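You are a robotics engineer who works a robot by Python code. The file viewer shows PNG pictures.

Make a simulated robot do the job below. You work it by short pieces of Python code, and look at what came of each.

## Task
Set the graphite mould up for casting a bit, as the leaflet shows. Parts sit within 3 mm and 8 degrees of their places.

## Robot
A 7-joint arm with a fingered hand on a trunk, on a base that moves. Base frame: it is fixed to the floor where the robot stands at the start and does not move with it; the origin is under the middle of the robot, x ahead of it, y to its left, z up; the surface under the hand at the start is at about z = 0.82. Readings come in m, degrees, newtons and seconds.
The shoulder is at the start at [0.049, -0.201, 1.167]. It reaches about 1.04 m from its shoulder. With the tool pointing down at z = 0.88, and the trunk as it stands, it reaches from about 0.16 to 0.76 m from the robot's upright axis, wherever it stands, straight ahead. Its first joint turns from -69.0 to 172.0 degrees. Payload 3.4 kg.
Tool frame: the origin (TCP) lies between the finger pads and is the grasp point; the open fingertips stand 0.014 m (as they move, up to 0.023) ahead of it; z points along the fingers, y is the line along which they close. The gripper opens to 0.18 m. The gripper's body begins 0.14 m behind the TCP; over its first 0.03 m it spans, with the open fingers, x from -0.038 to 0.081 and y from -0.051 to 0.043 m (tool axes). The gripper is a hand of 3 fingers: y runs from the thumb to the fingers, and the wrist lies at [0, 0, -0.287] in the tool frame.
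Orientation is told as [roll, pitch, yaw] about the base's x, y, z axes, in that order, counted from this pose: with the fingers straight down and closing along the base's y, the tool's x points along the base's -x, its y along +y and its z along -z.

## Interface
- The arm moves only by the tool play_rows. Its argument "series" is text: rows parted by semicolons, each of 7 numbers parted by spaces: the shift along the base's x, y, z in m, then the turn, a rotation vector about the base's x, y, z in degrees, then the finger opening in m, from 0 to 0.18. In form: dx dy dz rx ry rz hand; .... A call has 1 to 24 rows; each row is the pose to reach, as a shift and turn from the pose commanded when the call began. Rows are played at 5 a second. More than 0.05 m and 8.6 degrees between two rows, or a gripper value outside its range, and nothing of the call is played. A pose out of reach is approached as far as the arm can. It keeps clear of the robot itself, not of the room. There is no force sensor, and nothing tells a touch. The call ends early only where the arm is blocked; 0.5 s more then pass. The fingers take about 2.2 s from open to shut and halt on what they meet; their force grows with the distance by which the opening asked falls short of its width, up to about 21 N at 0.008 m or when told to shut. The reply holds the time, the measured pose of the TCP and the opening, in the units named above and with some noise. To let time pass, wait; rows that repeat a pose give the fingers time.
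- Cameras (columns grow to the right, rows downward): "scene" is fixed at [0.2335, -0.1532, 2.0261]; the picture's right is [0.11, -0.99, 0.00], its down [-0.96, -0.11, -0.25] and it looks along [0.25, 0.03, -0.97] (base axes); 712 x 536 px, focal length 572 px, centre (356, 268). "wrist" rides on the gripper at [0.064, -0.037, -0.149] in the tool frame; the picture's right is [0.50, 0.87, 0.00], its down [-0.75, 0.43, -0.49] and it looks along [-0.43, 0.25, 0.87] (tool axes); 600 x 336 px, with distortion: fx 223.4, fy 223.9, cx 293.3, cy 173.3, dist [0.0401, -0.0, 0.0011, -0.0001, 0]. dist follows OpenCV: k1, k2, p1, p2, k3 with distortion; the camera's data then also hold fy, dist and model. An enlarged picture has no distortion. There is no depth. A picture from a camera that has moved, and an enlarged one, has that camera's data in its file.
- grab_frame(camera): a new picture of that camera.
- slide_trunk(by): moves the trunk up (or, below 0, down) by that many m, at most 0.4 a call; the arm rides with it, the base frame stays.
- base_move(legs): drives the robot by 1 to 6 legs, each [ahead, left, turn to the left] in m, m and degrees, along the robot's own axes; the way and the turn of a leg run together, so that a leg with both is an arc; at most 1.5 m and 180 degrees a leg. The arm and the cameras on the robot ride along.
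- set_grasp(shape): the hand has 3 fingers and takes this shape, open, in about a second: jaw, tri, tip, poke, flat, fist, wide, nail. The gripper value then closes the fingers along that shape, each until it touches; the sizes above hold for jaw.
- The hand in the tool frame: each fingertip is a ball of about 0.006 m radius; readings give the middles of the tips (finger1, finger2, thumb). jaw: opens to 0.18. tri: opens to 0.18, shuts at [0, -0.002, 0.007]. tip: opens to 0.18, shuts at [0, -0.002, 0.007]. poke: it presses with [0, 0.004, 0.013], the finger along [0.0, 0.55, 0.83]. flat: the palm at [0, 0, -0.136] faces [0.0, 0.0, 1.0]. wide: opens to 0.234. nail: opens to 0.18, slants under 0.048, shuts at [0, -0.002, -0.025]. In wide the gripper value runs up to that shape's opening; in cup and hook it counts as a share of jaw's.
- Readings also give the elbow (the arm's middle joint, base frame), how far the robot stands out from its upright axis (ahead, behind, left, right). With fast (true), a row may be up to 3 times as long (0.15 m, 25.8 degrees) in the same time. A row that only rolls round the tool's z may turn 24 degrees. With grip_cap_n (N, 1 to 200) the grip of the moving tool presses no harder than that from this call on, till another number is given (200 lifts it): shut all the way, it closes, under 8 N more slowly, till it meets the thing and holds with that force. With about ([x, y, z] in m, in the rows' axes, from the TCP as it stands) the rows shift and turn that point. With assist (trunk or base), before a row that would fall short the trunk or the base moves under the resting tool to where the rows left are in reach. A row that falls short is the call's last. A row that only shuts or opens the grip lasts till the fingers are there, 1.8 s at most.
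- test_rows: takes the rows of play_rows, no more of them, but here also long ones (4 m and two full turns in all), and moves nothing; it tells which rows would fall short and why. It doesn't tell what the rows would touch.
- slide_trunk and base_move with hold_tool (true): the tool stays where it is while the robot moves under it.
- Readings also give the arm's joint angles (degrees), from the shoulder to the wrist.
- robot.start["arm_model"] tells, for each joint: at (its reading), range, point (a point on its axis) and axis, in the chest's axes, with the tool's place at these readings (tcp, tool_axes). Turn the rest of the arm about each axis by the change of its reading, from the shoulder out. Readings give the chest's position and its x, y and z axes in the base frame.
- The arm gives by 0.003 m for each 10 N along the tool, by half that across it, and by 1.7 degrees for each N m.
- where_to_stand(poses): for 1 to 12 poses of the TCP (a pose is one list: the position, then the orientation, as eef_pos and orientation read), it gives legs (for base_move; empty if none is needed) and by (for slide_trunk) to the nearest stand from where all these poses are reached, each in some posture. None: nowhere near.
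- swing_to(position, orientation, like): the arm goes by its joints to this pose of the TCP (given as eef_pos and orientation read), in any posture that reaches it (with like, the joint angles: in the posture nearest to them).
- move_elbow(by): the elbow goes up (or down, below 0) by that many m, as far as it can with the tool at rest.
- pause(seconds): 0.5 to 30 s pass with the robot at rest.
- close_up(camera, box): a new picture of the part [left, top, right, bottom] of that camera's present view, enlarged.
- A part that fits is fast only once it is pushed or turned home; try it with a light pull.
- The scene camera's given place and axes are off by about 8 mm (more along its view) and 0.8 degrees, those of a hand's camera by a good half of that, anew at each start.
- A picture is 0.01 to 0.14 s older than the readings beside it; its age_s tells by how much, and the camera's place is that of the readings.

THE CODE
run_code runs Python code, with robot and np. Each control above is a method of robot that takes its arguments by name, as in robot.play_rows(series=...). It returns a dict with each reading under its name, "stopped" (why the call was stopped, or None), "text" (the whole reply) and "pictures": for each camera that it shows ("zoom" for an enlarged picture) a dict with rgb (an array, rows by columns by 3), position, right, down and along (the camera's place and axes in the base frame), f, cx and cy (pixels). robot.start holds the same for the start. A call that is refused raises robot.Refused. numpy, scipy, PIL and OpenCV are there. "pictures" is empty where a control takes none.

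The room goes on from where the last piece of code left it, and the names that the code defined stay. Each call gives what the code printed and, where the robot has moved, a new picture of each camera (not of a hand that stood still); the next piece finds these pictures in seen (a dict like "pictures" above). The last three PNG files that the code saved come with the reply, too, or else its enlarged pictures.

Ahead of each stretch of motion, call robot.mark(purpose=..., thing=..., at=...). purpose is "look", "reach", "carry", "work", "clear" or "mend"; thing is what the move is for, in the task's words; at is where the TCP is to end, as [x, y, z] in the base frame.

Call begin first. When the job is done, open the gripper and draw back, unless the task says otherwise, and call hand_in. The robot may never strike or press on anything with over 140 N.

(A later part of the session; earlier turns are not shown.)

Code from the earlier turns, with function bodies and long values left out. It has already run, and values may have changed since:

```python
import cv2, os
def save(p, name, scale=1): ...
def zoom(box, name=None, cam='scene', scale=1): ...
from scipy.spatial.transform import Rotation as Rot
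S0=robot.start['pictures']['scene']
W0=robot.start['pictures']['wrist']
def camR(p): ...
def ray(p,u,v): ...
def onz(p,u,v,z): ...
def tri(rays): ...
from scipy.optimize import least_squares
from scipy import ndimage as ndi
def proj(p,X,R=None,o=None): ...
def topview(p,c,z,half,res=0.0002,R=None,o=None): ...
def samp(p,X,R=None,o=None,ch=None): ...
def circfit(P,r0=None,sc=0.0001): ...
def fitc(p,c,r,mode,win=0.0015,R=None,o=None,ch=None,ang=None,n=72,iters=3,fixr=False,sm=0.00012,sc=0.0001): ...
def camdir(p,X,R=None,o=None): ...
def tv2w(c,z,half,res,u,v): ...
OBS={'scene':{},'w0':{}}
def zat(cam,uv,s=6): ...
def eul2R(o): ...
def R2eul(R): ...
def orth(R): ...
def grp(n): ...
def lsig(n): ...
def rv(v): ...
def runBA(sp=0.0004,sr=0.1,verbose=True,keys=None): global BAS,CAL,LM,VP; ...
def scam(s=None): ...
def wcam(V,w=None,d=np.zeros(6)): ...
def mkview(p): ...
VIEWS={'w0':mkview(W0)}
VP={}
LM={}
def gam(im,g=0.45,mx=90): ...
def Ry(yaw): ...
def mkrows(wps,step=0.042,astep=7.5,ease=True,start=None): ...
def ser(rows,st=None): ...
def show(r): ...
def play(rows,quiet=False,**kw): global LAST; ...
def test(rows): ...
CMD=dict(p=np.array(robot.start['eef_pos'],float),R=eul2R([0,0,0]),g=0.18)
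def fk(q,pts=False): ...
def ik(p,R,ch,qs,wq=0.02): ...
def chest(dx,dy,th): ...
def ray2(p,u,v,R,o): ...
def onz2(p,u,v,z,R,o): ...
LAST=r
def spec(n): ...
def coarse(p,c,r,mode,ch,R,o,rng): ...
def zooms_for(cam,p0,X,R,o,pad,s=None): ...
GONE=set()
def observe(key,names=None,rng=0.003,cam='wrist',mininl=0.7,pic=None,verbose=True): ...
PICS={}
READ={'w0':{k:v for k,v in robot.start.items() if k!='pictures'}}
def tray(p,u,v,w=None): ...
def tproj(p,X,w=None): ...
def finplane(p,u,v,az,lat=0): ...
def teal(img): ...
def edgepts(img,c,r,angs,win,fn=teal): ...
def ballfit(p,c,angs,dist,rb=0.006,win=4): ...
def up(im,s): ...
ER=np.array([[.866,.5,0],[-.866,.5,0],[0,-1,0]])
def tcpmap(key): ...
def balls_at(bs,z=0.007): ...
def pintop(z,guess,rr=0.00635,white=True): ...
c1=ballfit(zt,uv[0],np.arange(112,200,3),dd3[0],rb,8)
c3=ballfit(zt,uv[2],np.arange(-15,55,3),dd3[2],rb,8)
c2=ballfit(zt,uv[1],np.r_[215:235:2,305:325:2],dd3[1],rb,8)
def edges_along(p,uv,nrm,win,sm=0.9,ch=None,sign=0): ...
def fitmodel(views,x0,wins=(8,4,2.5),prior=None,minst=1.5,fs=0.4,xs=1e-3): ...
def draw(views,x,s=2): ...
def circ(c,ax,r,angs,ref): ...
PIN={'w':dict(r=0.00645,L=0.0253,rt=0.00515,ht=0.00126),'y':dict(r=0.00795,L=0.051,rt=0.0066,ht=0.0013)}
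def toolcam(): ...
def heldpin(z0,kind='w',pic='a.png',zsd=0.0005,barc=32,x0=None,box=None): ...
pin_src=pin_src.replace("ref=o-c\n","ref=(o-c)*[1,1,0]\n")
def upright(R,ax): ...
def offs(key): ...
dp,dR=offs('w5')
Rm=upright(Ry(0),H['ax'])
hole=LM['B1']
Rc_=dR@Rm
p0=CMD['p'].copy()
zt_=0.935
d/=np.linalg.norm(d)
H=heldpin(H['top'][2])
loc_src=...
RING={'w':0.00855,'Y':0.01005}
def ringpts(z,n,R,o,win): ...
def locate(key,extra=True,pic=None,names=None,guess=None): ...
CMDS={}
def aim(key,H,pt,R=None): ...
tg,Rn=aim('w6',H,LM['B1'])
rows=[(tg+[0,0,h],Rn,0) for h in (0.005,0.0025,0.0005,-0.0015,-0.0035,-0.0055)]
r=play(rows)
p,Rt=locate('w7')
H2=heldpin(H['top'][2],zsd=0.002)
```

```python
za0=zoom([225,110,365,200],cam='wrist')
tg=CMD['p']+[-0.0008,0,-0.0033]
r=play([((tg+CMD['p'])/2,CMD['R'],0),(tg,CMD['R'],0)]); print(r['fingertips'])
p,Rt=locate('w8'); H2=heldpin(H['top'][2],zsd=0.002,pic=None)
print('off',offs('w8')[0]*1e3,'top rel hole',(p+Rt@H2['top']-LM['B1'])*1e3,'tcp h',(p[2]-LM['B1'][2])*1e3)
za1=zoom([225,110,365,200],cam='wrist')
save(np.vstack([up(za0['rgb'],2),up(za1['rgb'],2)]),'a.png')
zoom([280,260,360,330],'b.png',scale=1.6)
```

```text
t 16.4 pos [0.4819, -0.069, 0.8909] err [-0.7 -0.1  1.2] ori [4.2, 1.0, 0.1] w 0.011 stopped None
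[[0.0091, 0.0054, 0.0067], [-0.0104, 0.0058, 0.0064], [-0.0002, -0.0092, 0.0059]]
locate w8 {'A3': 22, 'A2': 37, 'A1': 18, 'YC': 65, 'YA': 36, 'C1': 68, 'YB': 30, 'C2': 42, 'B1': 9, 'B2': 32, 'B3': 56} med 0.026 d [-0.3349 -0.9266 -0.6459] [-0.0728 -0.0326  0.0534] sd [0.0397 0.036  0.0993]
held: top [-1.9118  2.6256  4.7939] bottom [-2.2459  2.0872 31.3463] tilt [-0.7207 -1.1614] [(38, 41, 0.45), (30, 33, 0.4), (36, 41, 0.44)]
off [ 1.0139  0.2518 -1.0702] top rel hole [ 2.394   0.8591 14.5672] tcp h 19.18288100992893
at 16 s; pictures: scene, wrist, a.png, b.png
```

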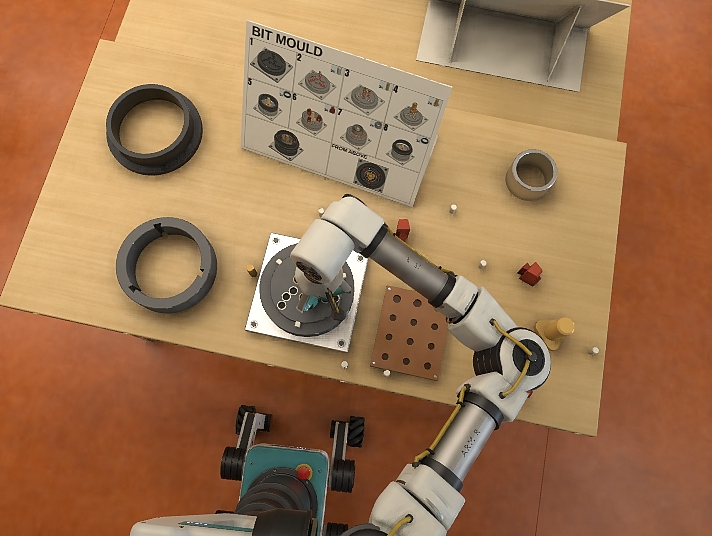

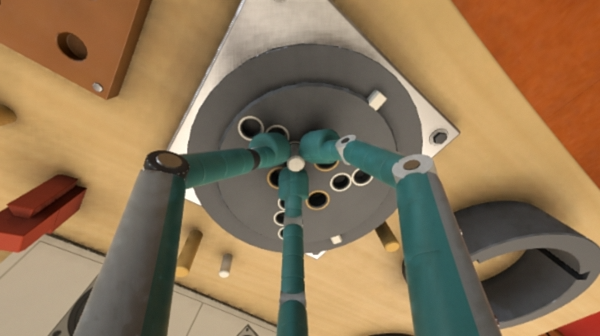

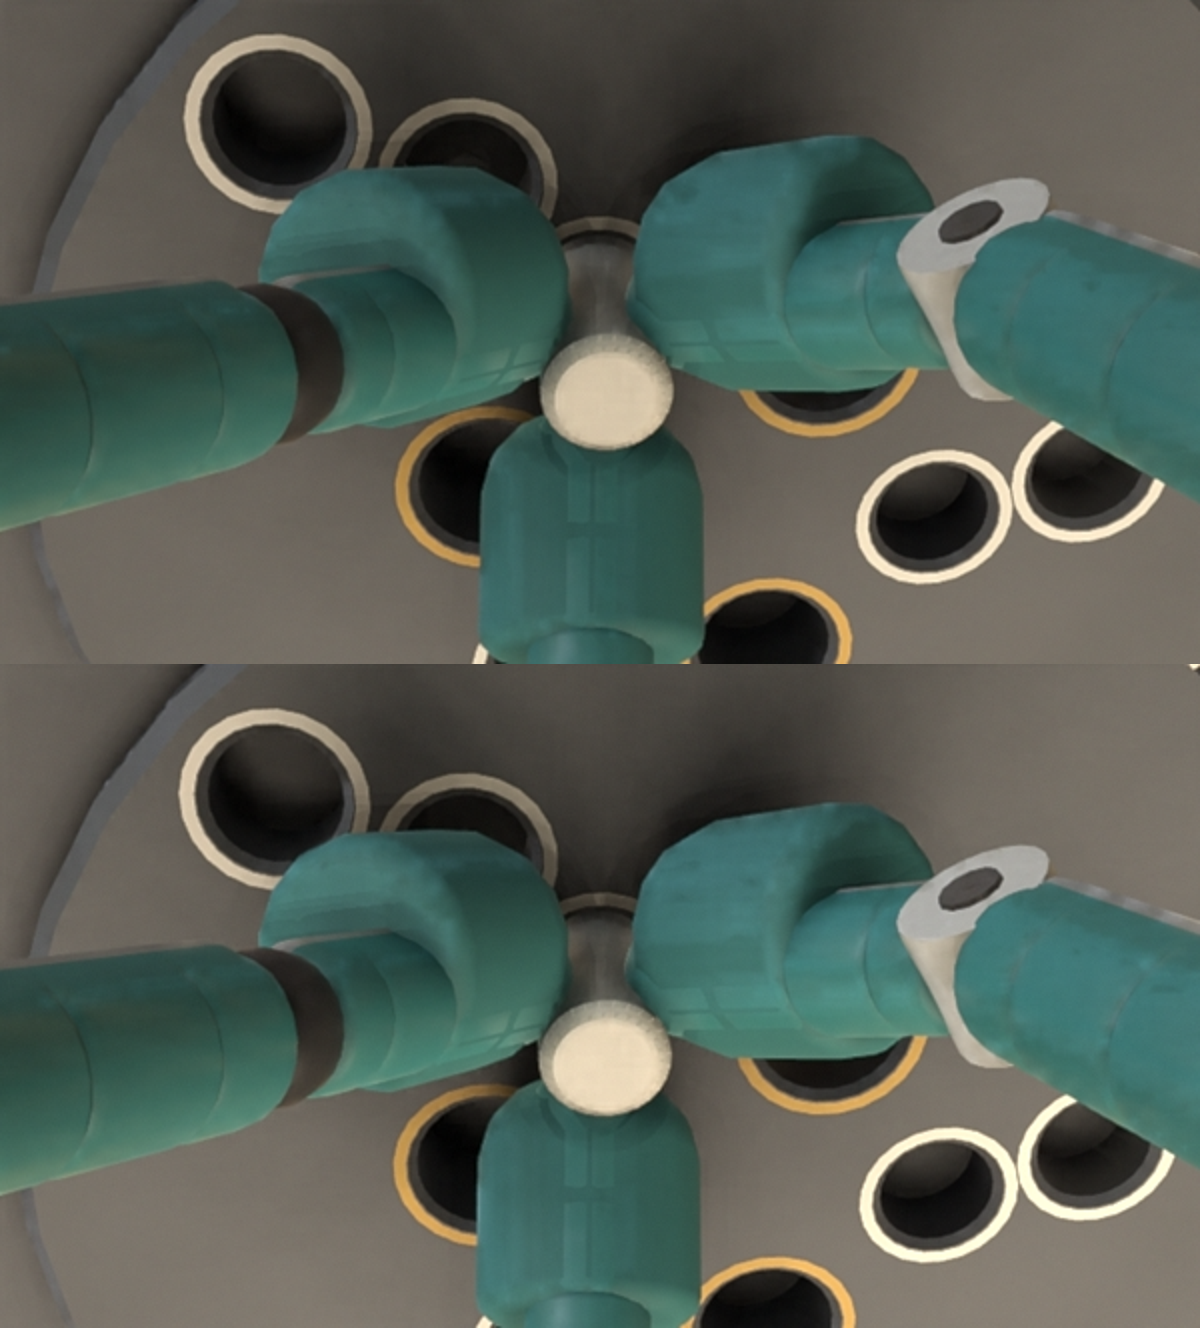

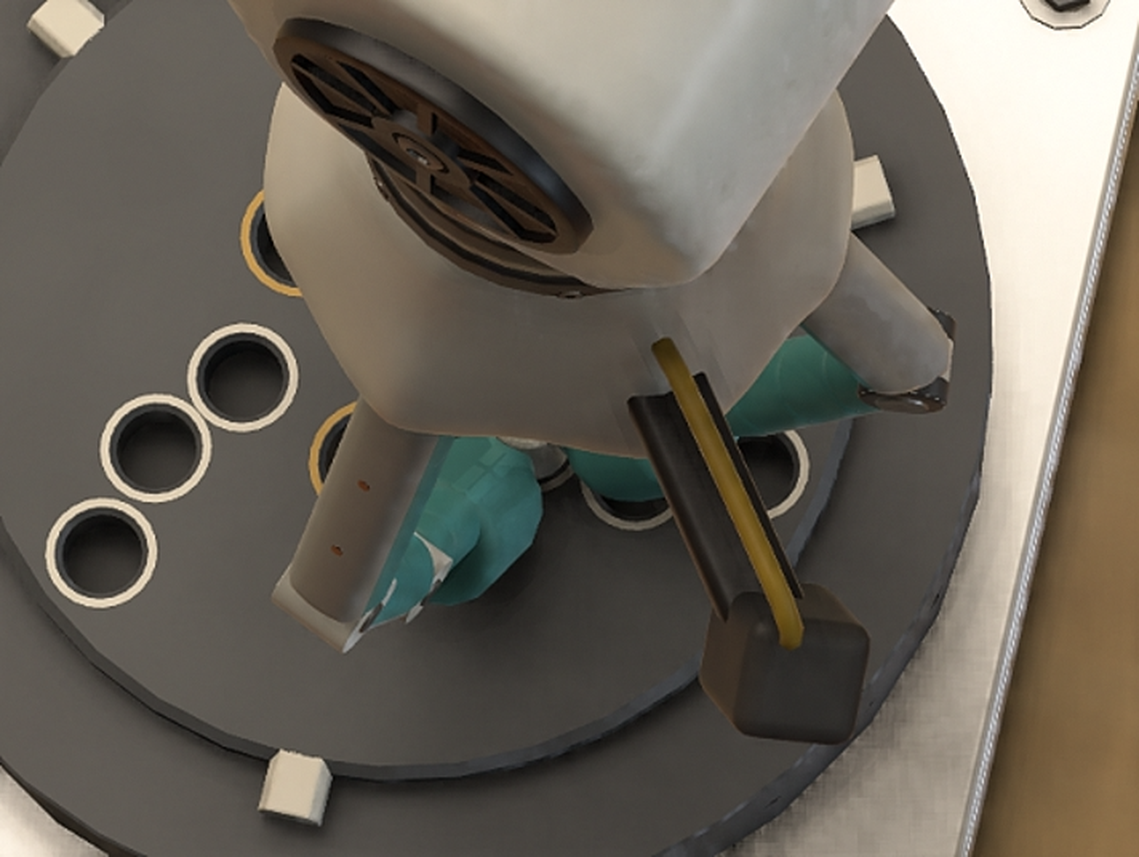

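```python
cyc_src=r'''
ZT=0.935
def arc(p0,R0,tg,R1,g,zt=None,via=(),lift=0.02,s_up=0.016,s_dn=0.012,low=0.015):
    zt=ZT if zt is None else zt
    pts=[p0[:2]]+[np.array(v,float) for v in via]+[tg[:2]]
    d0=pts[1]-pts[0]; L0=np.linalg.norm(d0); d0/=L0; d1=pts[-1]-pts[-2]; L1=np.linalg.norm(d1); d1/=L1
    za=max(p0[2]+lift,zt-0.035); zb=max(tg[2]+low,zt-0.035)
    mid=[(np.r_[pts[0]+d0*min(0.012,L0*.1),max(zt-0.012,za+.004)]),(np.r_[pts[0]+d0*min(0.05,L0*.35),zt])]+[np.r_[v,zt] for v in pts[1:-1]]+[np.r_[pts[-1]-d1*min(0.05,L1*.35),zt],np.r_[pts[-1]-d1*min(0.012,L1*.1),max(zt-0.012,zb+.004)]]
    cum=np.r_[0,np.cumsum(np.linalg.norm(np.diff(mid,axis=0),axis=1))]; dr=Rot.from_matrix(R1@R0.T).as_rotvec()
    W=[(p0+[0,0,lift],R0,g,s_up)]
    if za>p0[2]+lift+1e-4: W.append((np.r_[p0[:2],za],R0,g,0.035))
    W+=[(m,rv(dr*c/cum[-1])@R0,g) for m,c in zip(mid,cum)]
    if zb>tg[2]+low+1e-4: W.append((np.r_[tg[:2],zb],R1,g,0.035))
    W+=[(tg+[0,0,low],R1,g,0.025),(tg,R1,g,s_dn)]
    return W
OFF=np.array([0.0022,0.0001,-0.0006]); DR=rv(np.radians([-0.07,-0.45,0.2])); GP=np.array([0,0.0012,0.002])
def check(rows):
    for i in range(0,len(rows),24):
        pass
    t=test(rows[::2][:23]+[rows[-1]] if len(rows)>24 else rows).split('\n')[0]
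    if not t.startswith('every'): raise RuntimeError(t)
def release(g=0.022,thing='white pin'):
    robot.mark(purpose='clear',thing=thing,at=(CMD['p']+[0,0,0.02]).tolist())
    play([(CMD['p'].copy(),CMD['R'],g)],quiet=True)
def goto_pin(n,yaw,g=0.022,via=(),gp=None,zt=None,thing='white pin',R=None,lift=0.024):
    R=Ry(yaw) if R is None else R; tg=LM[n]-R@(GP if gp is None else gp)+OFF
    rows=mkrows(arc(CMD['p'],CMD['R'],tg,DR@R,g,via=via,lift=lift,zt=zt)); check(rows)
    robot.mark(purpose='reach',thing=thing,at=tg.tolist())
    r=play(rows); print('rows',len(rows),'q',r['joint angles'])
def seepin(n,pic='a.png'):
    kind=n[0]; Q=PIN[kind]; z=zoom([243,130,343,186],cam='wrist'); Rc,o=toolcam()
    Rt=DR.T@CMD['R']; c=Rt.T@(LM[n]-(CMD['p']-OFF)); f=pintop(z,c,Q['r'],kind=='w'); c2=f['c']; ref=(o-c2)*[1,1,0]; a=Rt.T@[0,0,-1.]
    V=[(z,Rc,o,lambda x:circ(x[:3],a,Q['r'],np.arange(100,261,4),ref)),(z,Rc,o,lambda x:circ(x[:3]-a*Q['ht'],a,Q['rt'],np.arange(-100,101,5),ref))]
    if kind=='w': V.append((z,Rc,o,lambda x:circ(x[:3]+a*Q['L'],a,Q['r'],np.arange(-50,51,3),ref)))
    x,info=fitmodel(V,c2,wins=(5,3,2),prior=lambda x:(x[2]-c[2])/0.0004)
    if pic: save(draw(V,x)[0],pic)
    print('pin in tool',x*1e3,'expected',c*1e3,info); return x
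'''
exec(cyc_src)
release(); print(LAST['width'],LAST['fingertips'])
zoom([243,130,343,186],'b.png',cam='wrist',scale=2)
goto_pin('w8',-13.5)
x=seepin('w8')
zoom([270,255,350,320],'c.png',scale=1.4)
```

```text
0.0205 [[0.0137, 0.0096, 0.0067], [-0.0139, 0.0097, 0.0067], [0.0004, -0.0163, 0.0067]]
t 21.5 pos [0.4325, -0.4992, 0.8488] err [ 0.8 -0.5  1.2] ori [0.0, -0.4, -13.2] w 0.0207 stopped None
rows 17 q [61.0, 88.2, -62.5, 98.0, -92.3, 83.9, 112.9]
pin in tool [1.245  1.1894 2.0172] expected [-0.   1.2  2. ] [(41, 41, 0.01), (38, 41, 0.21), (34, 34, 0.02)]
at 21 s; pictures: scene, wrist, b.png, a.png, c.png
```

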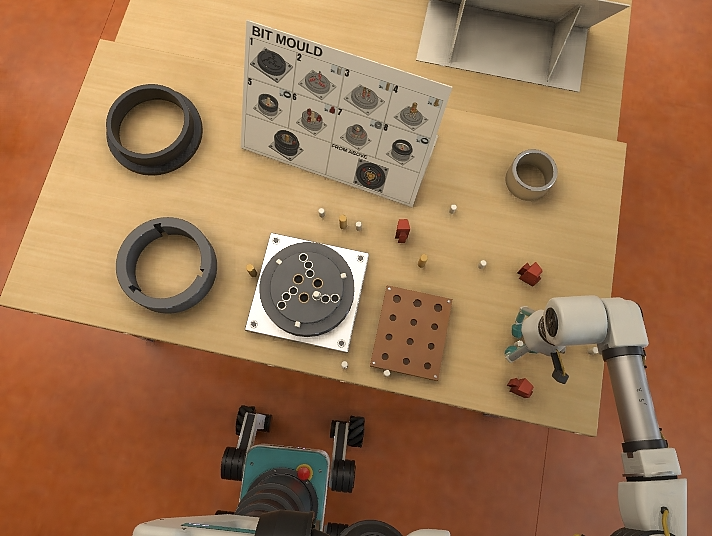

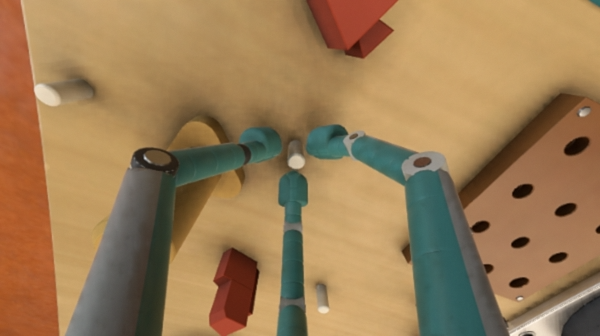

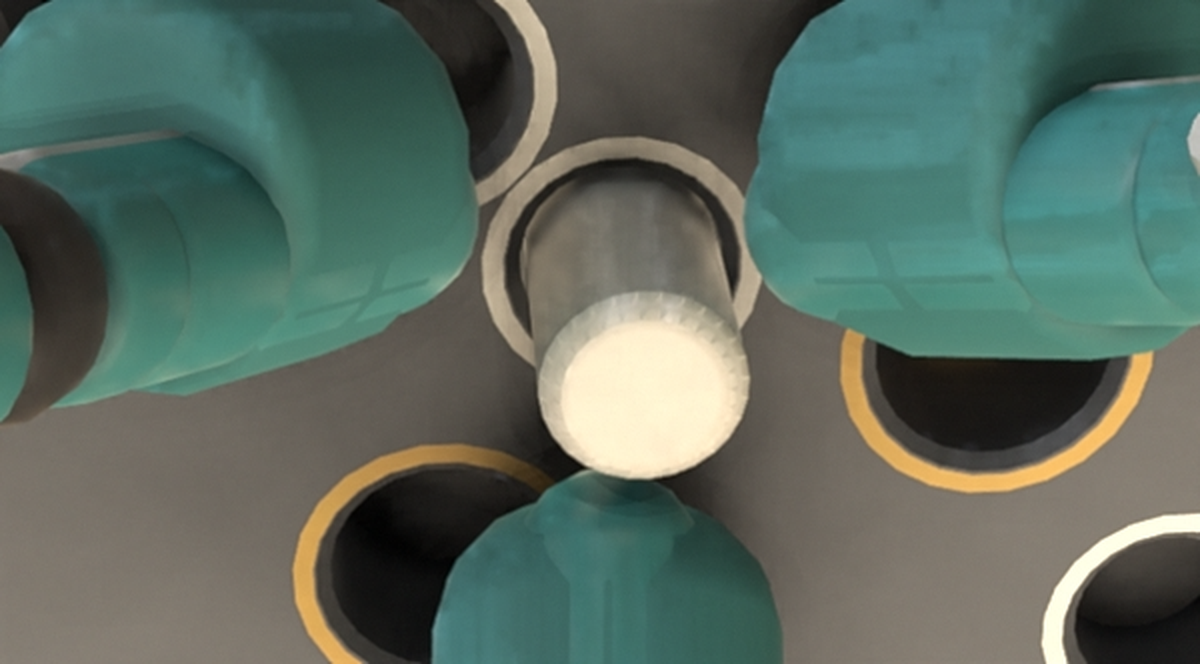

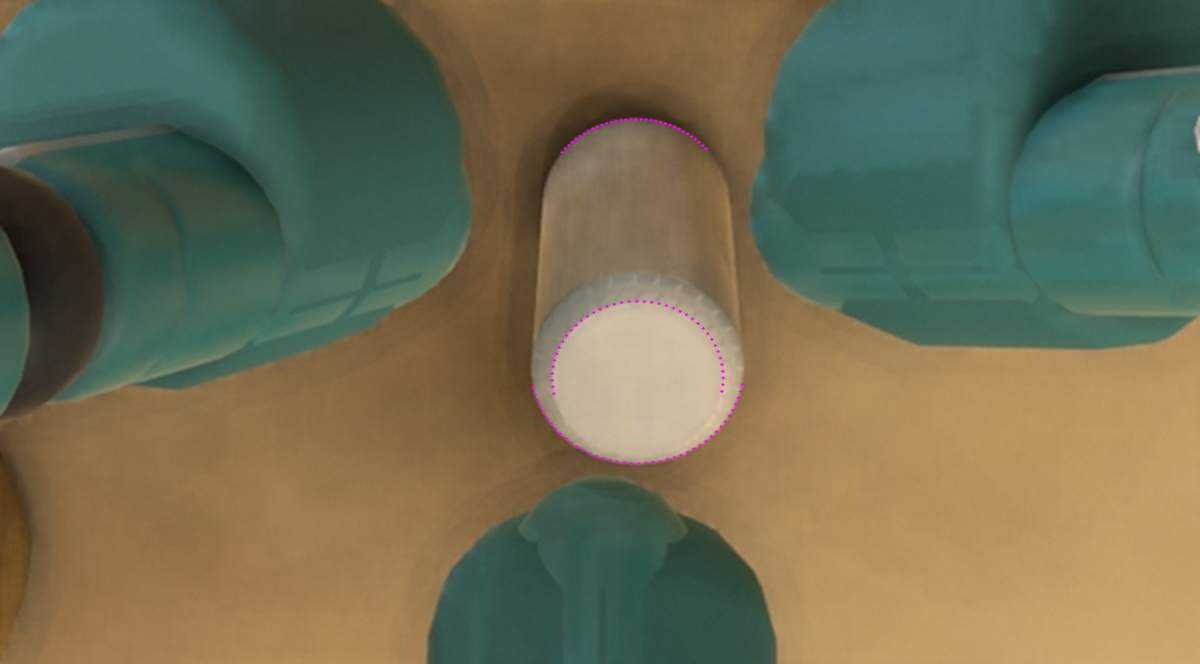

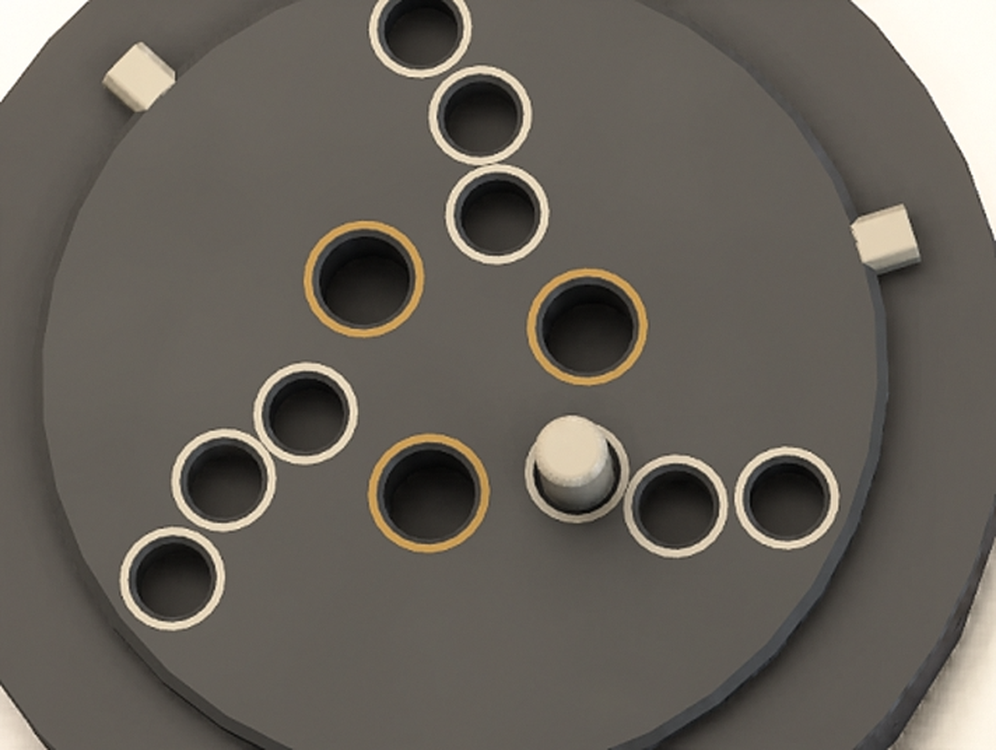

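```python
cyc_src+=r'''
def grip(n,x,gp=None,cap=7,pic='a.png',tol=0.0004):
    gp=GP if gp is None else gp; d=CMD['R']@((x-gp)*[1,1,0]); rows=[]
    if np.linalg.norm(d)>tol: rows=[(CMD['p']+d,CMD['R'],CMD['g']-0.004)]
    rows.append(((rows[0][0] if rows else CMD['p']).copy(),CMD['R'],0.0))
    r=play(rows,grip_cap_n=cap); print(r['fingertips']); GONE.add(n)
    return heldpin(x[2]-0.0003,n[0],pic=pic)
'''
exec(cyc_src[cyc_src.index('def grip'):])
H=grip('w8',x)
za=zoom([225,110,365,200],'b.png',cam='wrist',scale=2)
```

```text
t 23.0 pos [0.431, -0.4997, 0.8481] err [ 0.6 -1.3  0.5] ori [0.0, -0.4, -13.2] w 0.0104 stopped None
[[0.01, 0.0046, 0.007], [-0.0091, 0.0041, 0.0075], [-0.0004, -0.0101, 0.0072]]
held: top [-0.1384  1.1129  0.9595] bottom [-0.0342  0.5616 27.5136] tilt [ 0.2248 -1.1893] [(41, 41, 0.03), (33, 33, 0.01), (39, 41, 0.17)]
at 23 s; pictures: scene, wrist, a.png, b.png
```

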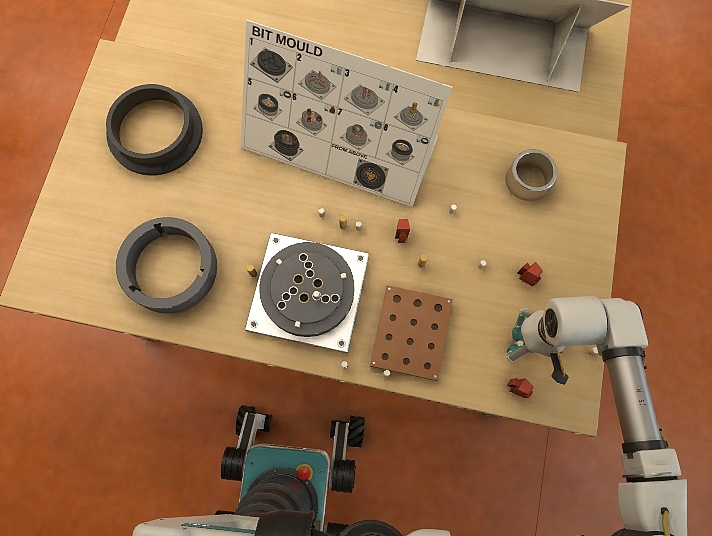

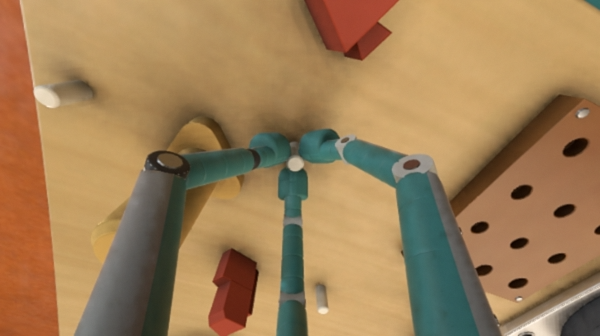

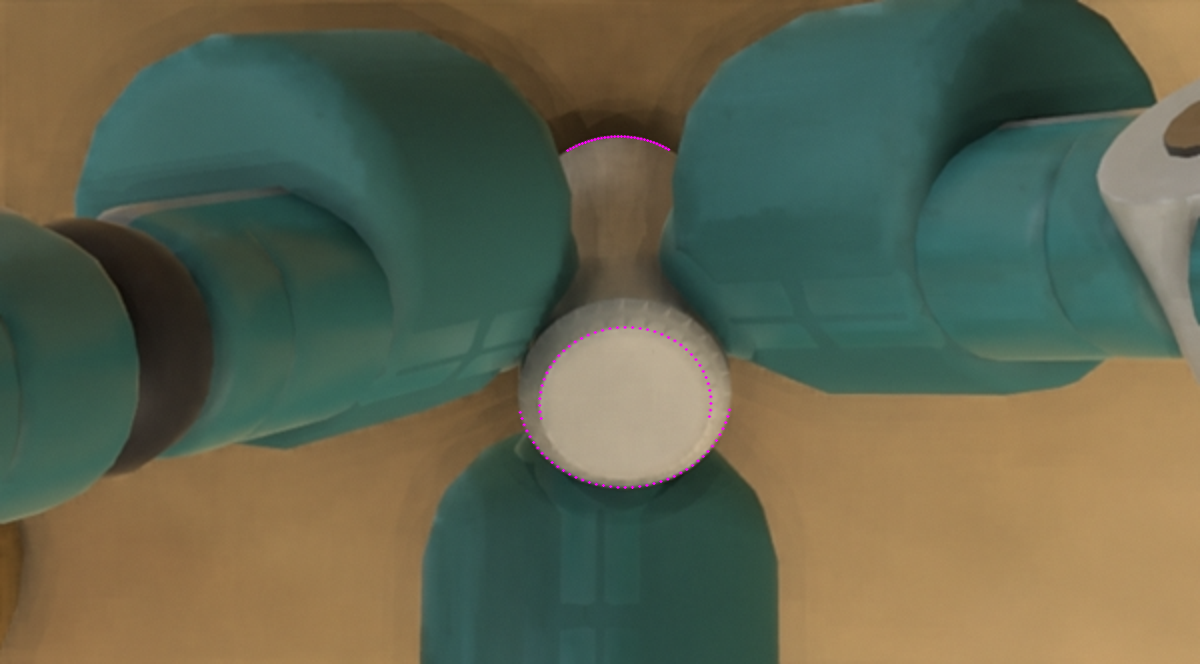

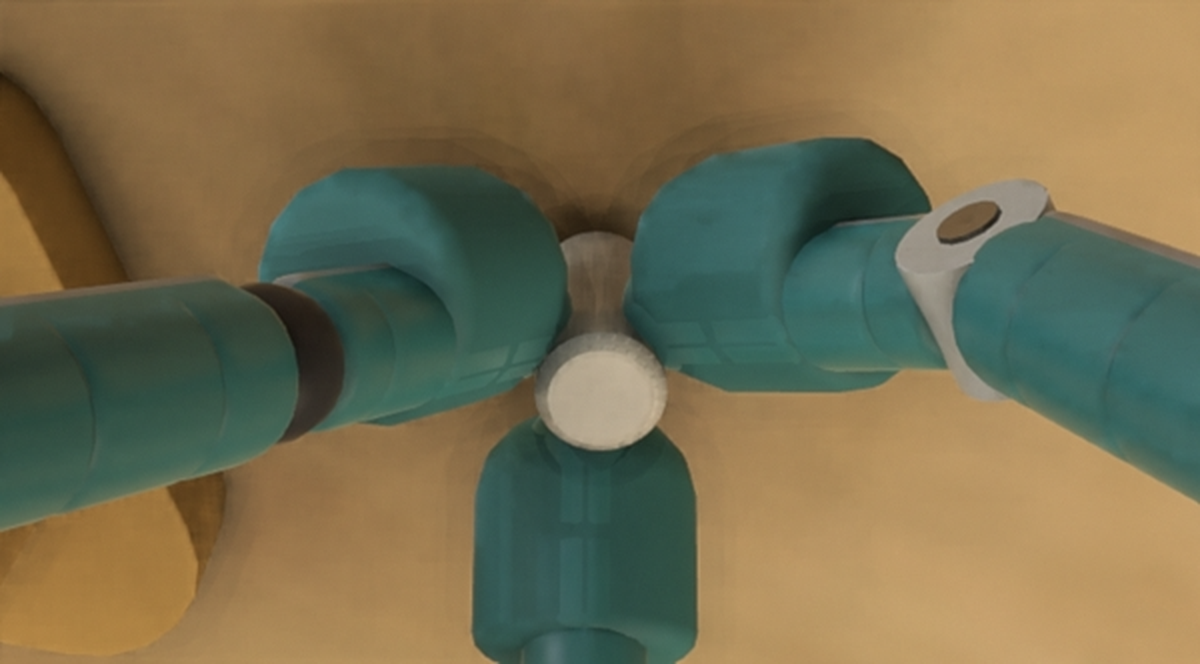

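```python
from scipy.spatial import ConvexHull
def padpts(ball,az,th,a=0.0116,back=0.0056,s0=0.0035,s1=-0.019,rho=0.0025):
    er=np.array([np.cos(np.radians(az)),np.sin(np.radians(az)),0]); el=np.array([-er[1],er[0],0]); t=np.radians(th)
    al=np.array([0,0,1.])*np.cos(t)-er*np.sin(t); bk=np.array([0,0,1.])*np.sin(t)+er*np.cos(t)
    prof=[(a-rho+rho*np.cos(u),s0-rho+rho*np.sin(u)) for u in np.linspace(np.pi/2,0,5)]+[(a,s) for s in np.linspace(s0-rho,s1+rho,9)]+[(a-rho+rho*np.cos(u),s1+rho-rho*np.sin(u)) for u in np.linspace(0,np.pi/2,5)]
    ph=np.linspace(0,2*np.pi,48,endpoint=False)[:,None]
    return np.vstack([np.array(ball)+bk*back+al*s+r*(np.cos(ph)*bk+np.sin(ph)*el) for r,s in prof])
def hand_pts(open_=0,th=(45,45,36)):
    B=np.array([[.0098,.0048,.007],[-.0093,.005,.007],[0,-.0098,.007]])+ER*open_
    return [padpts(b,az,t) for b,az,t in zip(B,(30,150,-90),th)]
za=zoom([225,110,365,210],cam='wrist'); ims=[]
for th in ((45,45,38),(36,36,30)):
    im=up(za['rgb'],2).copy()
    for Pp in hand_pts(0,th):
        uv=tproj(za,Pp)*2; h=ConvexHull(uv); cv2.polylines(im,[uv[h.vertices].astype(np.int32)],True,(255,0,255),1)
    ims.append(im)
    for dep in (0.003,0.005,0.007):
      for gapaz in (90,210):
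        Pp=np.vstack(hand_pts(0,th)); nb=np.array([0,0.001])+0.0188*np.array([np.cos(np.radians(gapaz)),np.sin(np.radians(gapaz))])
        ztop=0.0277-dep-0.0185; dr_=np.linalg.norm(Pp[:,:2]-nb,axis=1)-0.0065; dz=ztop-Pp[:,2]
        print(th,dep,gapaz,'clear',round(np.max(np.c_[dr_,dz,(dr_+dz+0.0013)/1.414],axis=1).min()*1e3,2),'lowest',Pp[:,2].max().round(4))
save(np.vstack(ims),'a.png')
```

```text
(45, 45, 38) 0.003 90 clear 0.01 lowest 0.0206
(45, 45, 38) 0.003 210 clear -2.27 lowest 0.0206
(45, 45, 38) 0.005 90 clear 0.01 lowest 0.0206
(45, 45, 38) 0.005 210 clear -2.27 lowest 0.0206
(45, 45, 38) 0.007 90 clear 0.01 lowest 0.0206
(45, 45, 38) 0.007 210 clear -2.27 lowest 0.0206
(36, 36, 30) 0.003 90 clear 0.13 lowest 0.0189
(36, 36, 30) 0.003 210 clear -2.11 lowest 0.0189
(36, 36, 30) 0.005 90 clear 0.13 lowest 0.0189
(36, 36, 30) 0.005 210 clear -2.11 lowest 0.0189
(36, 36, 30) 0.007 90 clear 0.13 lowest 0.0189
(36, 36, 30) 0.007 210 clear -2.11 lowest 0.0189
at 23 s; pictures: a.png
```

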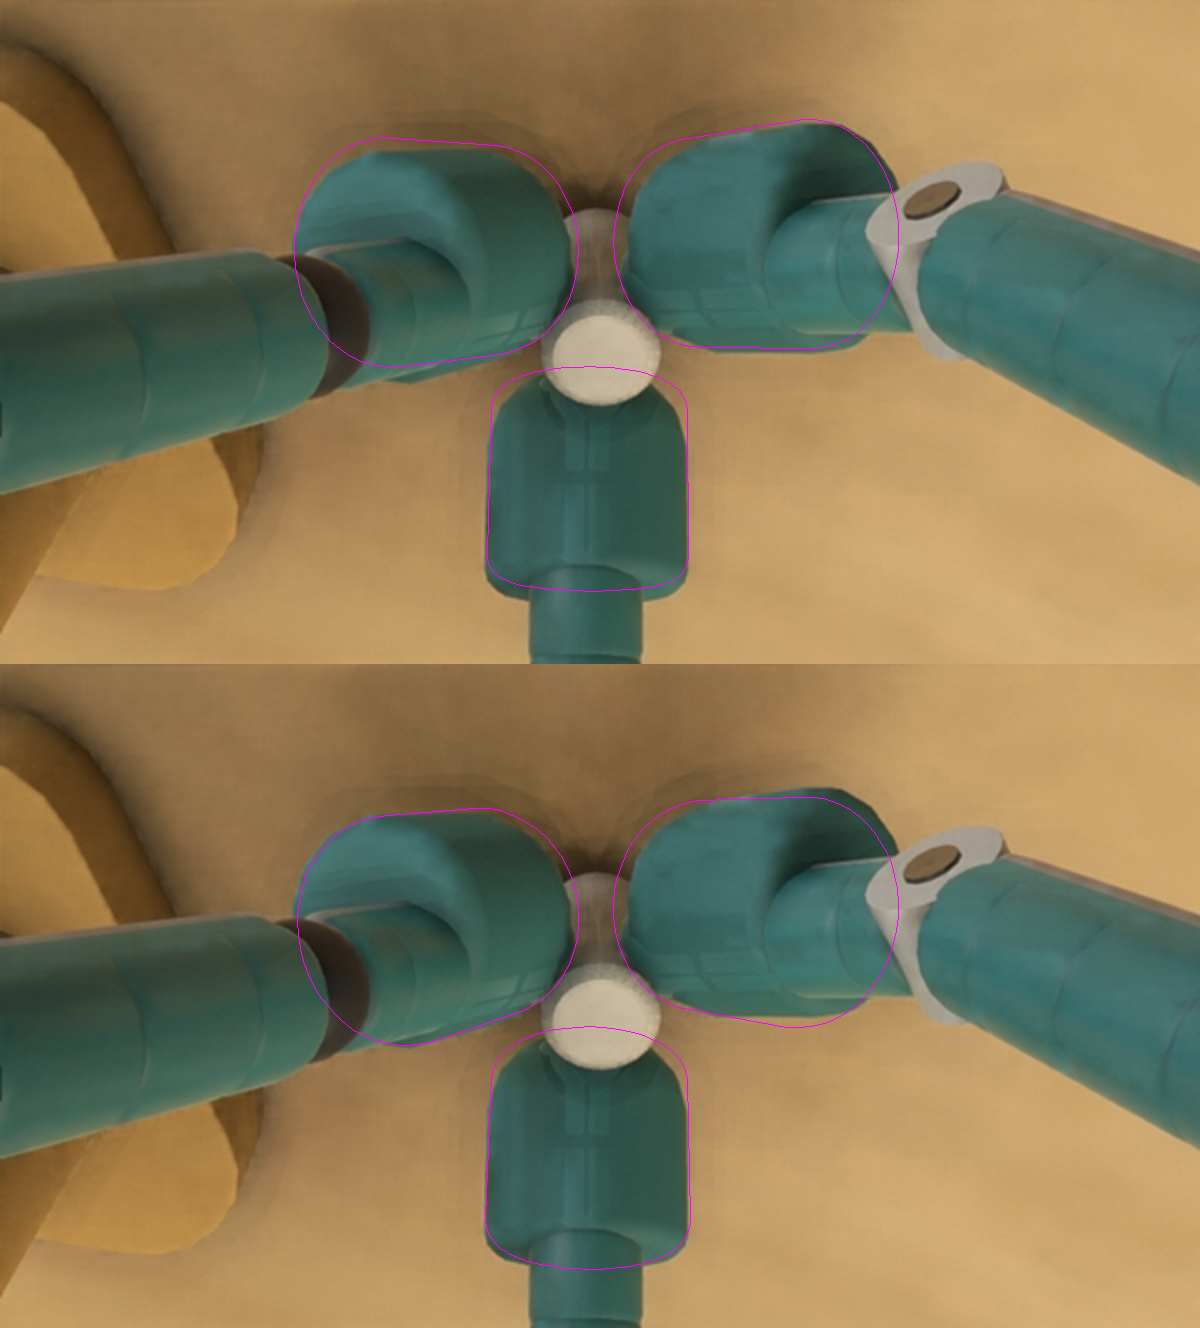

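```python
def padpts(ball,az,th,a=0.0116,back=0.0056,s0=0.0025,rho=0.0065,s1=-0.0205,r1=0.002):
    er=np.array([np.cos(np.radians(az)),np.sin(np.radians(az)),0]); el=np.array([-er[1],er[0],0]); t=np.radians(th)
    al=np.array([0,0,1.])*np.cos(t)-er*np.sin(t); bk=np.array([0,0,1.])*np.sin(t)+er*np.cos(t)
    prof=[(a-rho+rho*np.cos(u),s0-rho+rho*np.sin(u)) for u in np.linspace(np.pi/2,0,7)]+[(a,s) for s in np.linspace(s0-rho,s1+r1,9)]+[(a-r1+r1*np.cos(u),s1+r1-r1*np.sin(u)) for u in np.linspace(0,np.pi/2,4)]
    ph=np.linspace(0,2*np.pi,48,endpoint=False)[:,None]
    return np.vstack([np.array(ball)+bk*back+al*s+r*(np.cos(ph)*bk+np.sin(ph)*el) for r,s in prof])
SIL=[np.array([(630,250),(632,215),(645,183),(690,150),(750,137),(810,124),(845,128),(875,152),(895,185),(720,350),(790,352),(830,352),(862,343)]),
     np.array([(524,387),(503,405),(492,440),(489,500),(486,565),(495,590),(520,599),(650,600),(680,590),(688,565),(687,500),(684,435),(673,405),(655,387)]),
     np.array([(568,250),(564,215),(548,187),(520,163),(490,151),(430,151),(375,152),(335,175),(308,205),(296,245),(415,382),(460,369)])]
B0=np.array([[.0098,.0048,.007],[-.0093,.005,.007],[0,-.0098,.007]])
def pm(x,open_=0): return [padpts(b+ER[i]*open_+np.r_[x[7+2*i:9+2*i],0],az,t,*x[2:6],x[6]) for i,(b,az,t) in enumerate(zip(B0,(30,150,-90),(x[0]*1e3,x[0]*1e3,x[1]*1e3)))]
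def f(x):
    out=[]
    for Pp,S in zip(pm(x),SIL):
        h=ConvexHull(tproj(za,Pp)*2); out+=list((S@h.equations[:,:2].T+h.equations[:,2]).max(1))
    return np.r_[out,x[7:]/0.0002,(x[3]-x[2]+0.006)/0.0003]
s=least_squares(f,np.r_[0.045,0.038,0.0116,0.0056,0.0025,0.0065,-0.0205,np.zeros(6)],x_scale=1e-3,diff_step=None); PADX=s.x; print(s.x*1e3,np.std(s.fun))
im=up(za['rgb'],2).copy()
for Pp in pm(PADX):
    uv=tproj(za,Pp)*2; h=ConvexHull(uv); cv2.polylines(im,[uv[h.vertices].astype(np.int32)],True,(255,0,255),1)
save(im,'a.png')
Pp=np.vstack(pm(PADX)); print('lowest',[p[:,2].max().round(4) for p in pm(PADX)])
for dep in (0.002,0.004,0.006):
    s_=''
    for gapaz in (84,87,90,93,96,204,207,210,213,216,324,330,336):
        nb=np.array([0,0.0009])+0.0188*np.array([np.cos(np.radians(gapaz)),np.sin(np.radians(gapaz))])
        ztop=0.0277-dep-0.0185; dr_=np.linalg.norm(Pp[:,:2]-nb,axis=1)-0.0065; dz=ztop-Pp[:,2]
        s_+=' %d:%.1f'%(gapaz,np.max(np.c_[dr_,dz,(dr_+dz+0.0013)/1.414],axis=1).min()*1e3)
    print(dep,s_)
```

```text
[ 44.3069  30.0991  11.4449   5.1339   5.3298   9.0485 -20.3749  -0.1706   0.2151  -0.1667   0.0201   0.4546   0.1522] 1.315389001783113
lowest [np.float64(0.0186), np.float64(0.0186), np.float64(0.0166)]
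0.002  84:-0.3 87:0.6 90:1.3 93:0.4 96:-0.4 204:-2.4 207:-1.6 210:-0.9 213:-0.1 216:-0.6 324:-1.4 330:-0.9 336:-2.4
0.004  84:-0.5 87:0.3 90:1.0 93:0.2 96:-0.6 204:-2.4 207:-1.9 210:-1.0 213:-0.3 216:-1.1 324:-1.7 330:-0.9 336:-2.4
0.006  84:-0.5 87:0.3 90:1.0 93:0.2 96:-0.6 204:-2.8 207:-1.9 210:-1.1 213:-0.3 216:-1.1 324:-2.0 330:-1.1 336:-2.8
at 23 s; pictures: a.png
```

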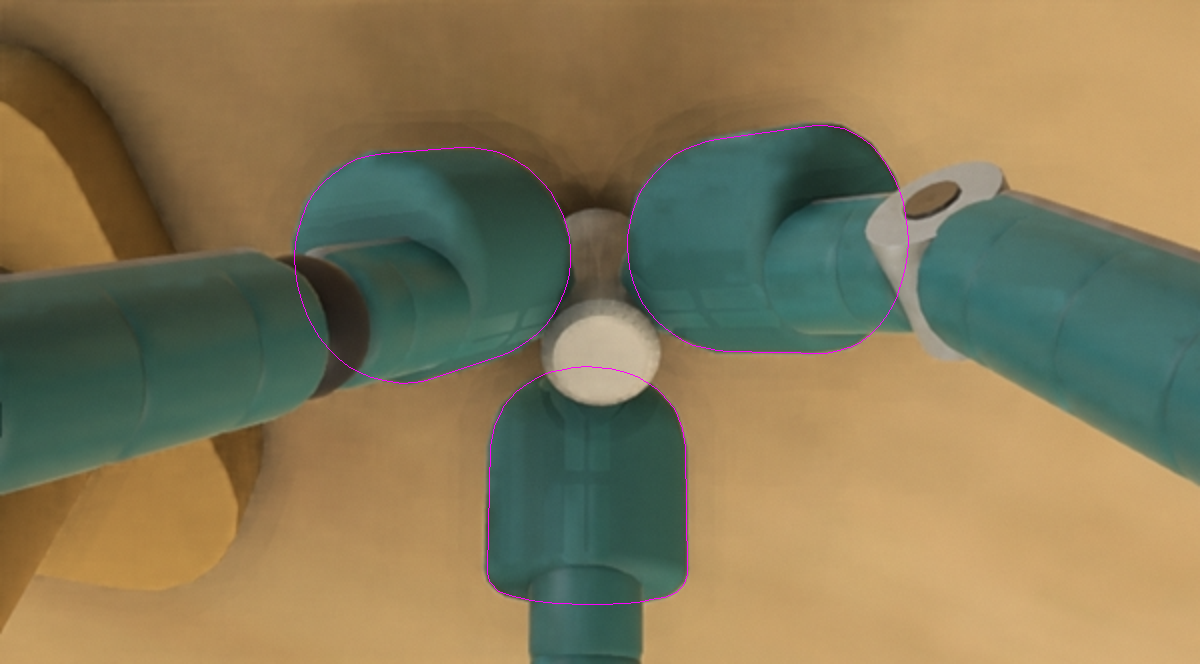

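```python
add=r'''
NV=[10]
def vkey(): NV[0]+=1; return 'v%d'%NV[0]
OFFM=np.array([0.0022,-0.0001,-0.0006])
def carry(H,hole,yaw,h=0.008,via=(),thing='white pin',zt=None,kind='w',lift=0.02):
    Rm=upright(Ry(yaw),H['ax']); tg=LM[hole]+[0,0,h]-Rm@H['bot']+OFFM
    rows=mkrows(arc(CMD['p'],CMD['R'],tg,DR@Rm,0.0,via=via,zt=zt,lift=lift)); check(rows)
    robot.mark(purpose='carry',thing=thing,at=(tg-[0,0,h+0.006]).tolist())
    r=play(rows); print('rows',len(rows),'q',r['joint angles'])
    return over(H,hole,kind)
def over(H,hole,kind='w'):
    k=vkey(); p,Rt=locate(k); H=heldpin(H['top'][2],kind,zsd=0.0002); o=offs(k)
    print('off',o[0]*1e3,np.degrees(Rot.from_matrix(o[1]).as_rotvec()),'bottom rel hole',(p+Rt@H['bot']-LM[hole])*1e3,'axis',np.degrees((Rt@H['ax'])[:2]))
    return k,H
def insert(k,H,hole,depth=0.006,kind='w',pic='a.png'):
    p,Rt=tcpmap(k); tilt=np.degrees(np.linalg.norm((Rt@H['ax'])[:2]))
    tg,Rn=aim(k,H,LM[hole],None if tilt>1.2 else Rt); h0=(p+Rt@H['bot']-LM[hole])[2]
    hs=np.linspace(h0-0.0015,-depth,int(np.ceil((h0-0.0015+depth)/0.0028))+1)
    r=play([(tg+[0,0,h],Rn,0) for h in hs])
    k=vkey(); p,Rt=locate(k); z=zoom([225,110,365,200],pic,cam='wrist',scale=2)
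    f=pintop(zoom([243,130,343,186],cam='wrist'),H['top'],PIN[kind]['r'],kind=='w')
    print('top in tool moved',(f['c']-H['top'])*1e3,'off',offs(k)[0]*1e3,'top rel hole',(p+Rt@f['c']-LM[hole])*1e3,'depth',round((LM[hole][2]-(p+Rt@H['bot'])[2])*1e3,1))
'''
exec(add); cyc_src+=add
k,H=carry(H,'B2',-13.5)
```

```text
t 26.5 pos [0.4781, -0.0874, 0.9069] err [-0.3 -0.8  0.4] ori [1.5, -0.7, -13.2] w 0.0105 stopped None
rows 15 q [80.0, 38.7, -70.0, 106.7, -98.5, 102.0, 168.2]
locate v11 {'A3': 72, 'A2': 68, 'A1': 63, 'YC': 72, 'YA': 35, 'C1': 38, 'B2': 22, 'YB': 10, 'B3': 16, 'C3': 51} med 0.049 d [ 0.3454 -0.7414 -0.115 ] [-0.1482 -0.0417 -0.0216] sd [0.0541 0.0678 0.1398]
held: top [-0.1493  1.5212  0.9343] bottom [-0.0369  0.8821 27.4864] tilt [ 0.2425 -1.3786] [(41, 41, 0.05), (33, 33, 0.0), (40, 41, 0.15)]
off [ 0.5394  0.8004 -1.2444] [-0.2169 -0.0098 -0.0339] bottom rel hole [ 1.9432 -0.5171  8.6863] axis [ 0.3795 -0.0323]
at 27 s; pictures: scene, wrist, a.png
```

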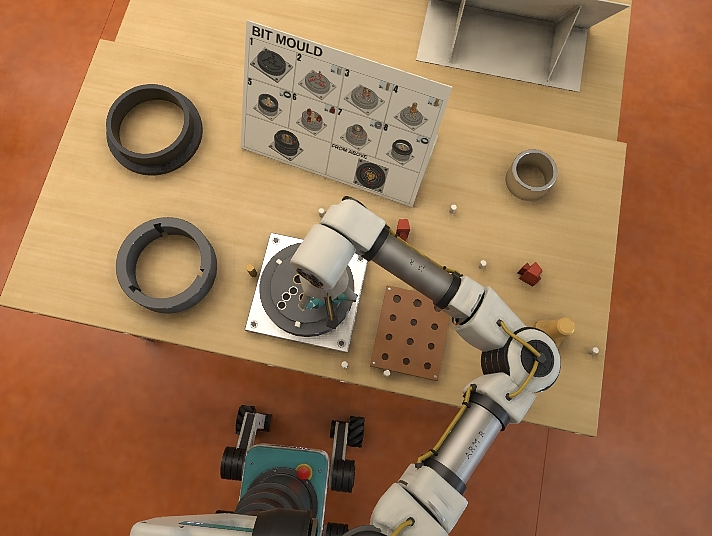

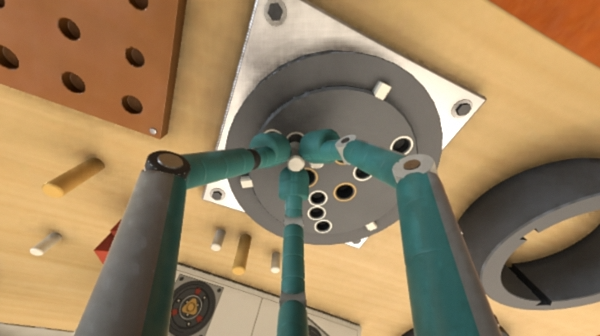

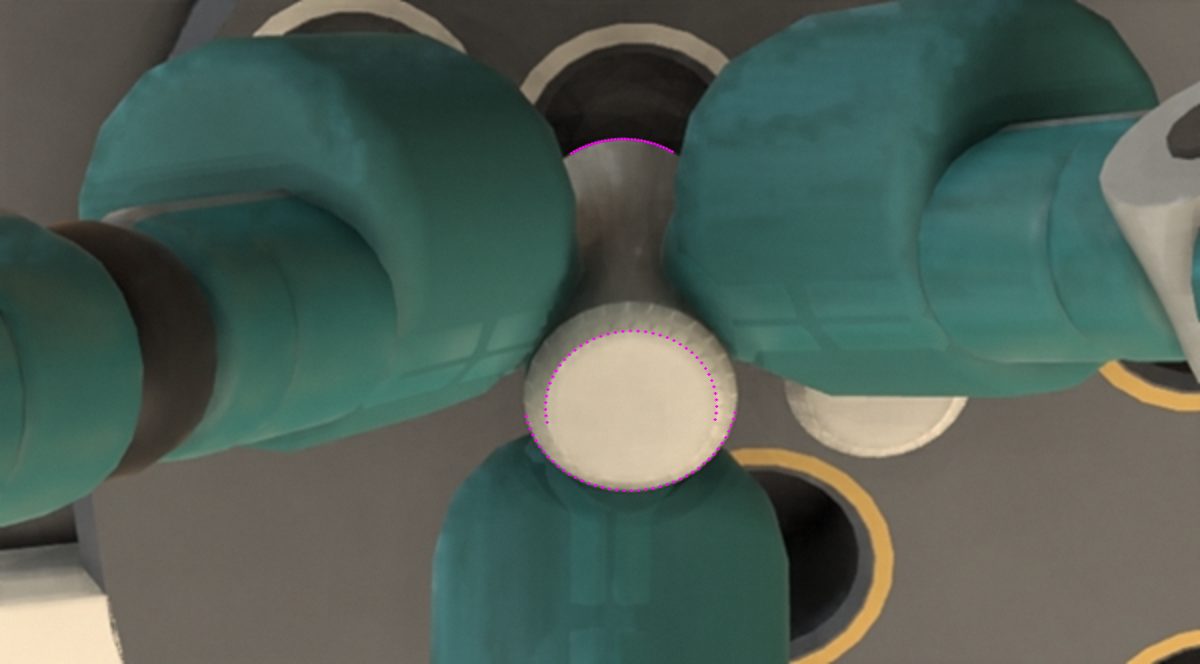

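```python
insert(k,H,'B2',depth=0.0055)
```

```text
t 28.1 pos [0.4758, -0.0869, 0.8937] err [-0.6 -0.9  1.4] ori [1.5, -0.7, -13.2] w 0.0105 stopped None
locate v12 {'A3': 72, 'A2': 68, 'A1': 68, 'YC': 72, 'YA': 27, 'C1': 56, 'YB': 32, 'B1': 7, 'C3': 29} med 0.049 d [-0.8997 -1.9621 -0.0446] [-0.047  -0.0587 -0.0518] sd [0.0566 0.0577 0.1259]
top in tool moved [-0.0077 -0.0151  0.    ] off [ 1.1022  0.9513 -1.1011] top rel hole [-0.7335 -0.1518 20.9175] depth 5.6
at 28 s; pictures: scene, wrist, a.png
```

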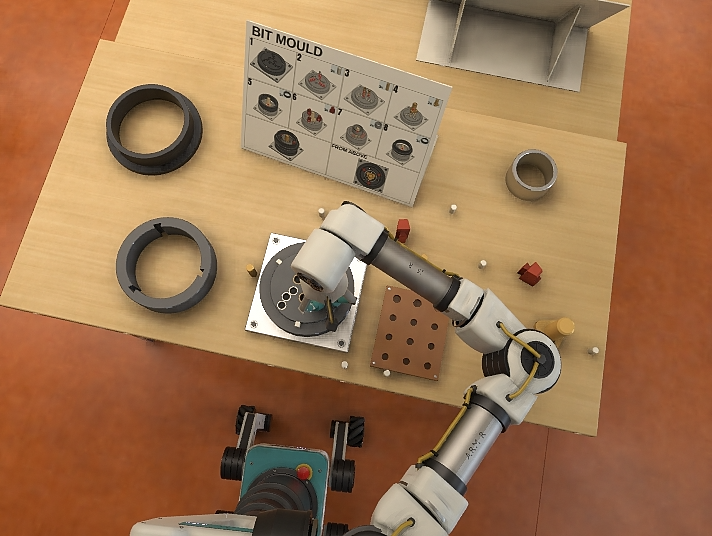

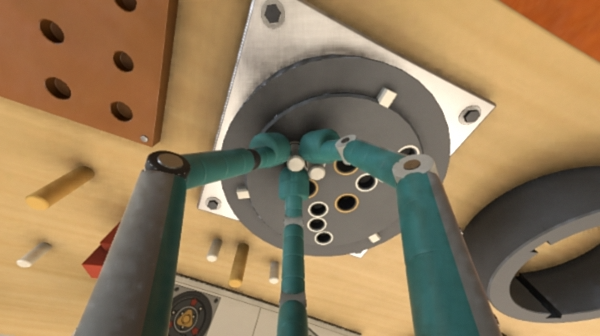

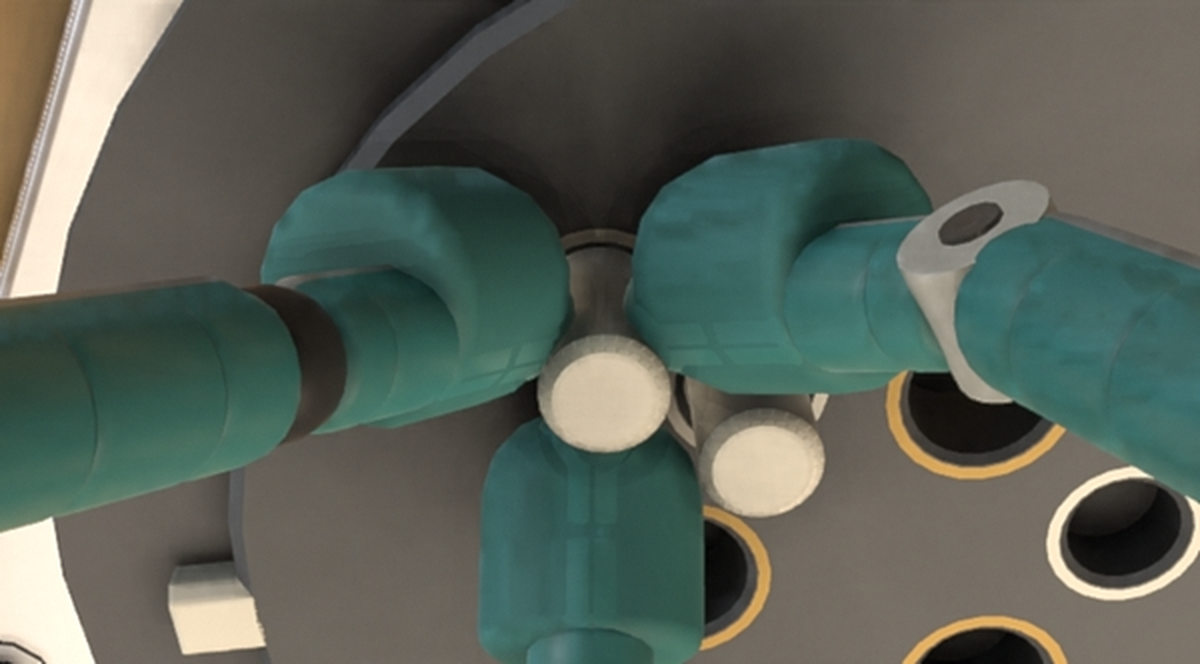

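```python
Rs,os_=scam()
def vc(k): return wcam(VIEWS[k],d=VP[k])
PICS['w0']=W0
def T2(a,k,b):
    X,e=tri([ray2(S0,*a,Rs,os_),ray2(PICS[k],*b,*vc(k))]); return X,round(e[0]*1e3,1)
print('core top',T2((566.5,326.5),'w0',(178.5,135.5)))
print('steel top',T2((535.5,170),'w0',(165.5,251.5)))
print('r2 top',T2((535,269.5),'w0',(195,186)))
print('r3 top',T2((526,385),'w0',(245,89)))
cur=PICS['v12']; save(cur,'a.png',2)
zoom([425,70,465,125],'b.png')
# leaflet: top right corner from the scene ray, with the side edge rising from the bottom corner
bR=onz2(S0,414.5,207,0.822,Rs,os_); bL=onz2(S0,241,149,0.822,Rs,os_); print(bL,bR); u=(bL-bR)/np.linalg.norm(bL-bR)
for uv,b in (((452,86),bR),((246.5,20),bL)):
    o,d=ray2(S0,*uv,Rs,os_); t=((b-o)@u)/(d@u); print('top corner',o+t*d)
```

```text
core top (array([ 0.4618, -0.5674,  0.9171]), np.float64(0.3))
steel top (array([ 0.8087, -0.511 ,  0.8831]), np.float64(1.2))
r2 top (array([ 0.5837, -0.5145,  0.8764]), np.float64(1.2))
r3 top (array([ 0.3432, -0.5042,  0.8681]), np.float64(1.6))
[0.8176 0.1528 0.822 ] [ 0.7181 -0.2576  0.822 ]
top corner [ 0.7257 -0.2595  1.2936]
top corner [0.9647 0.1171 1.0834]
at 28 s; pictures: a.png, b.png
```

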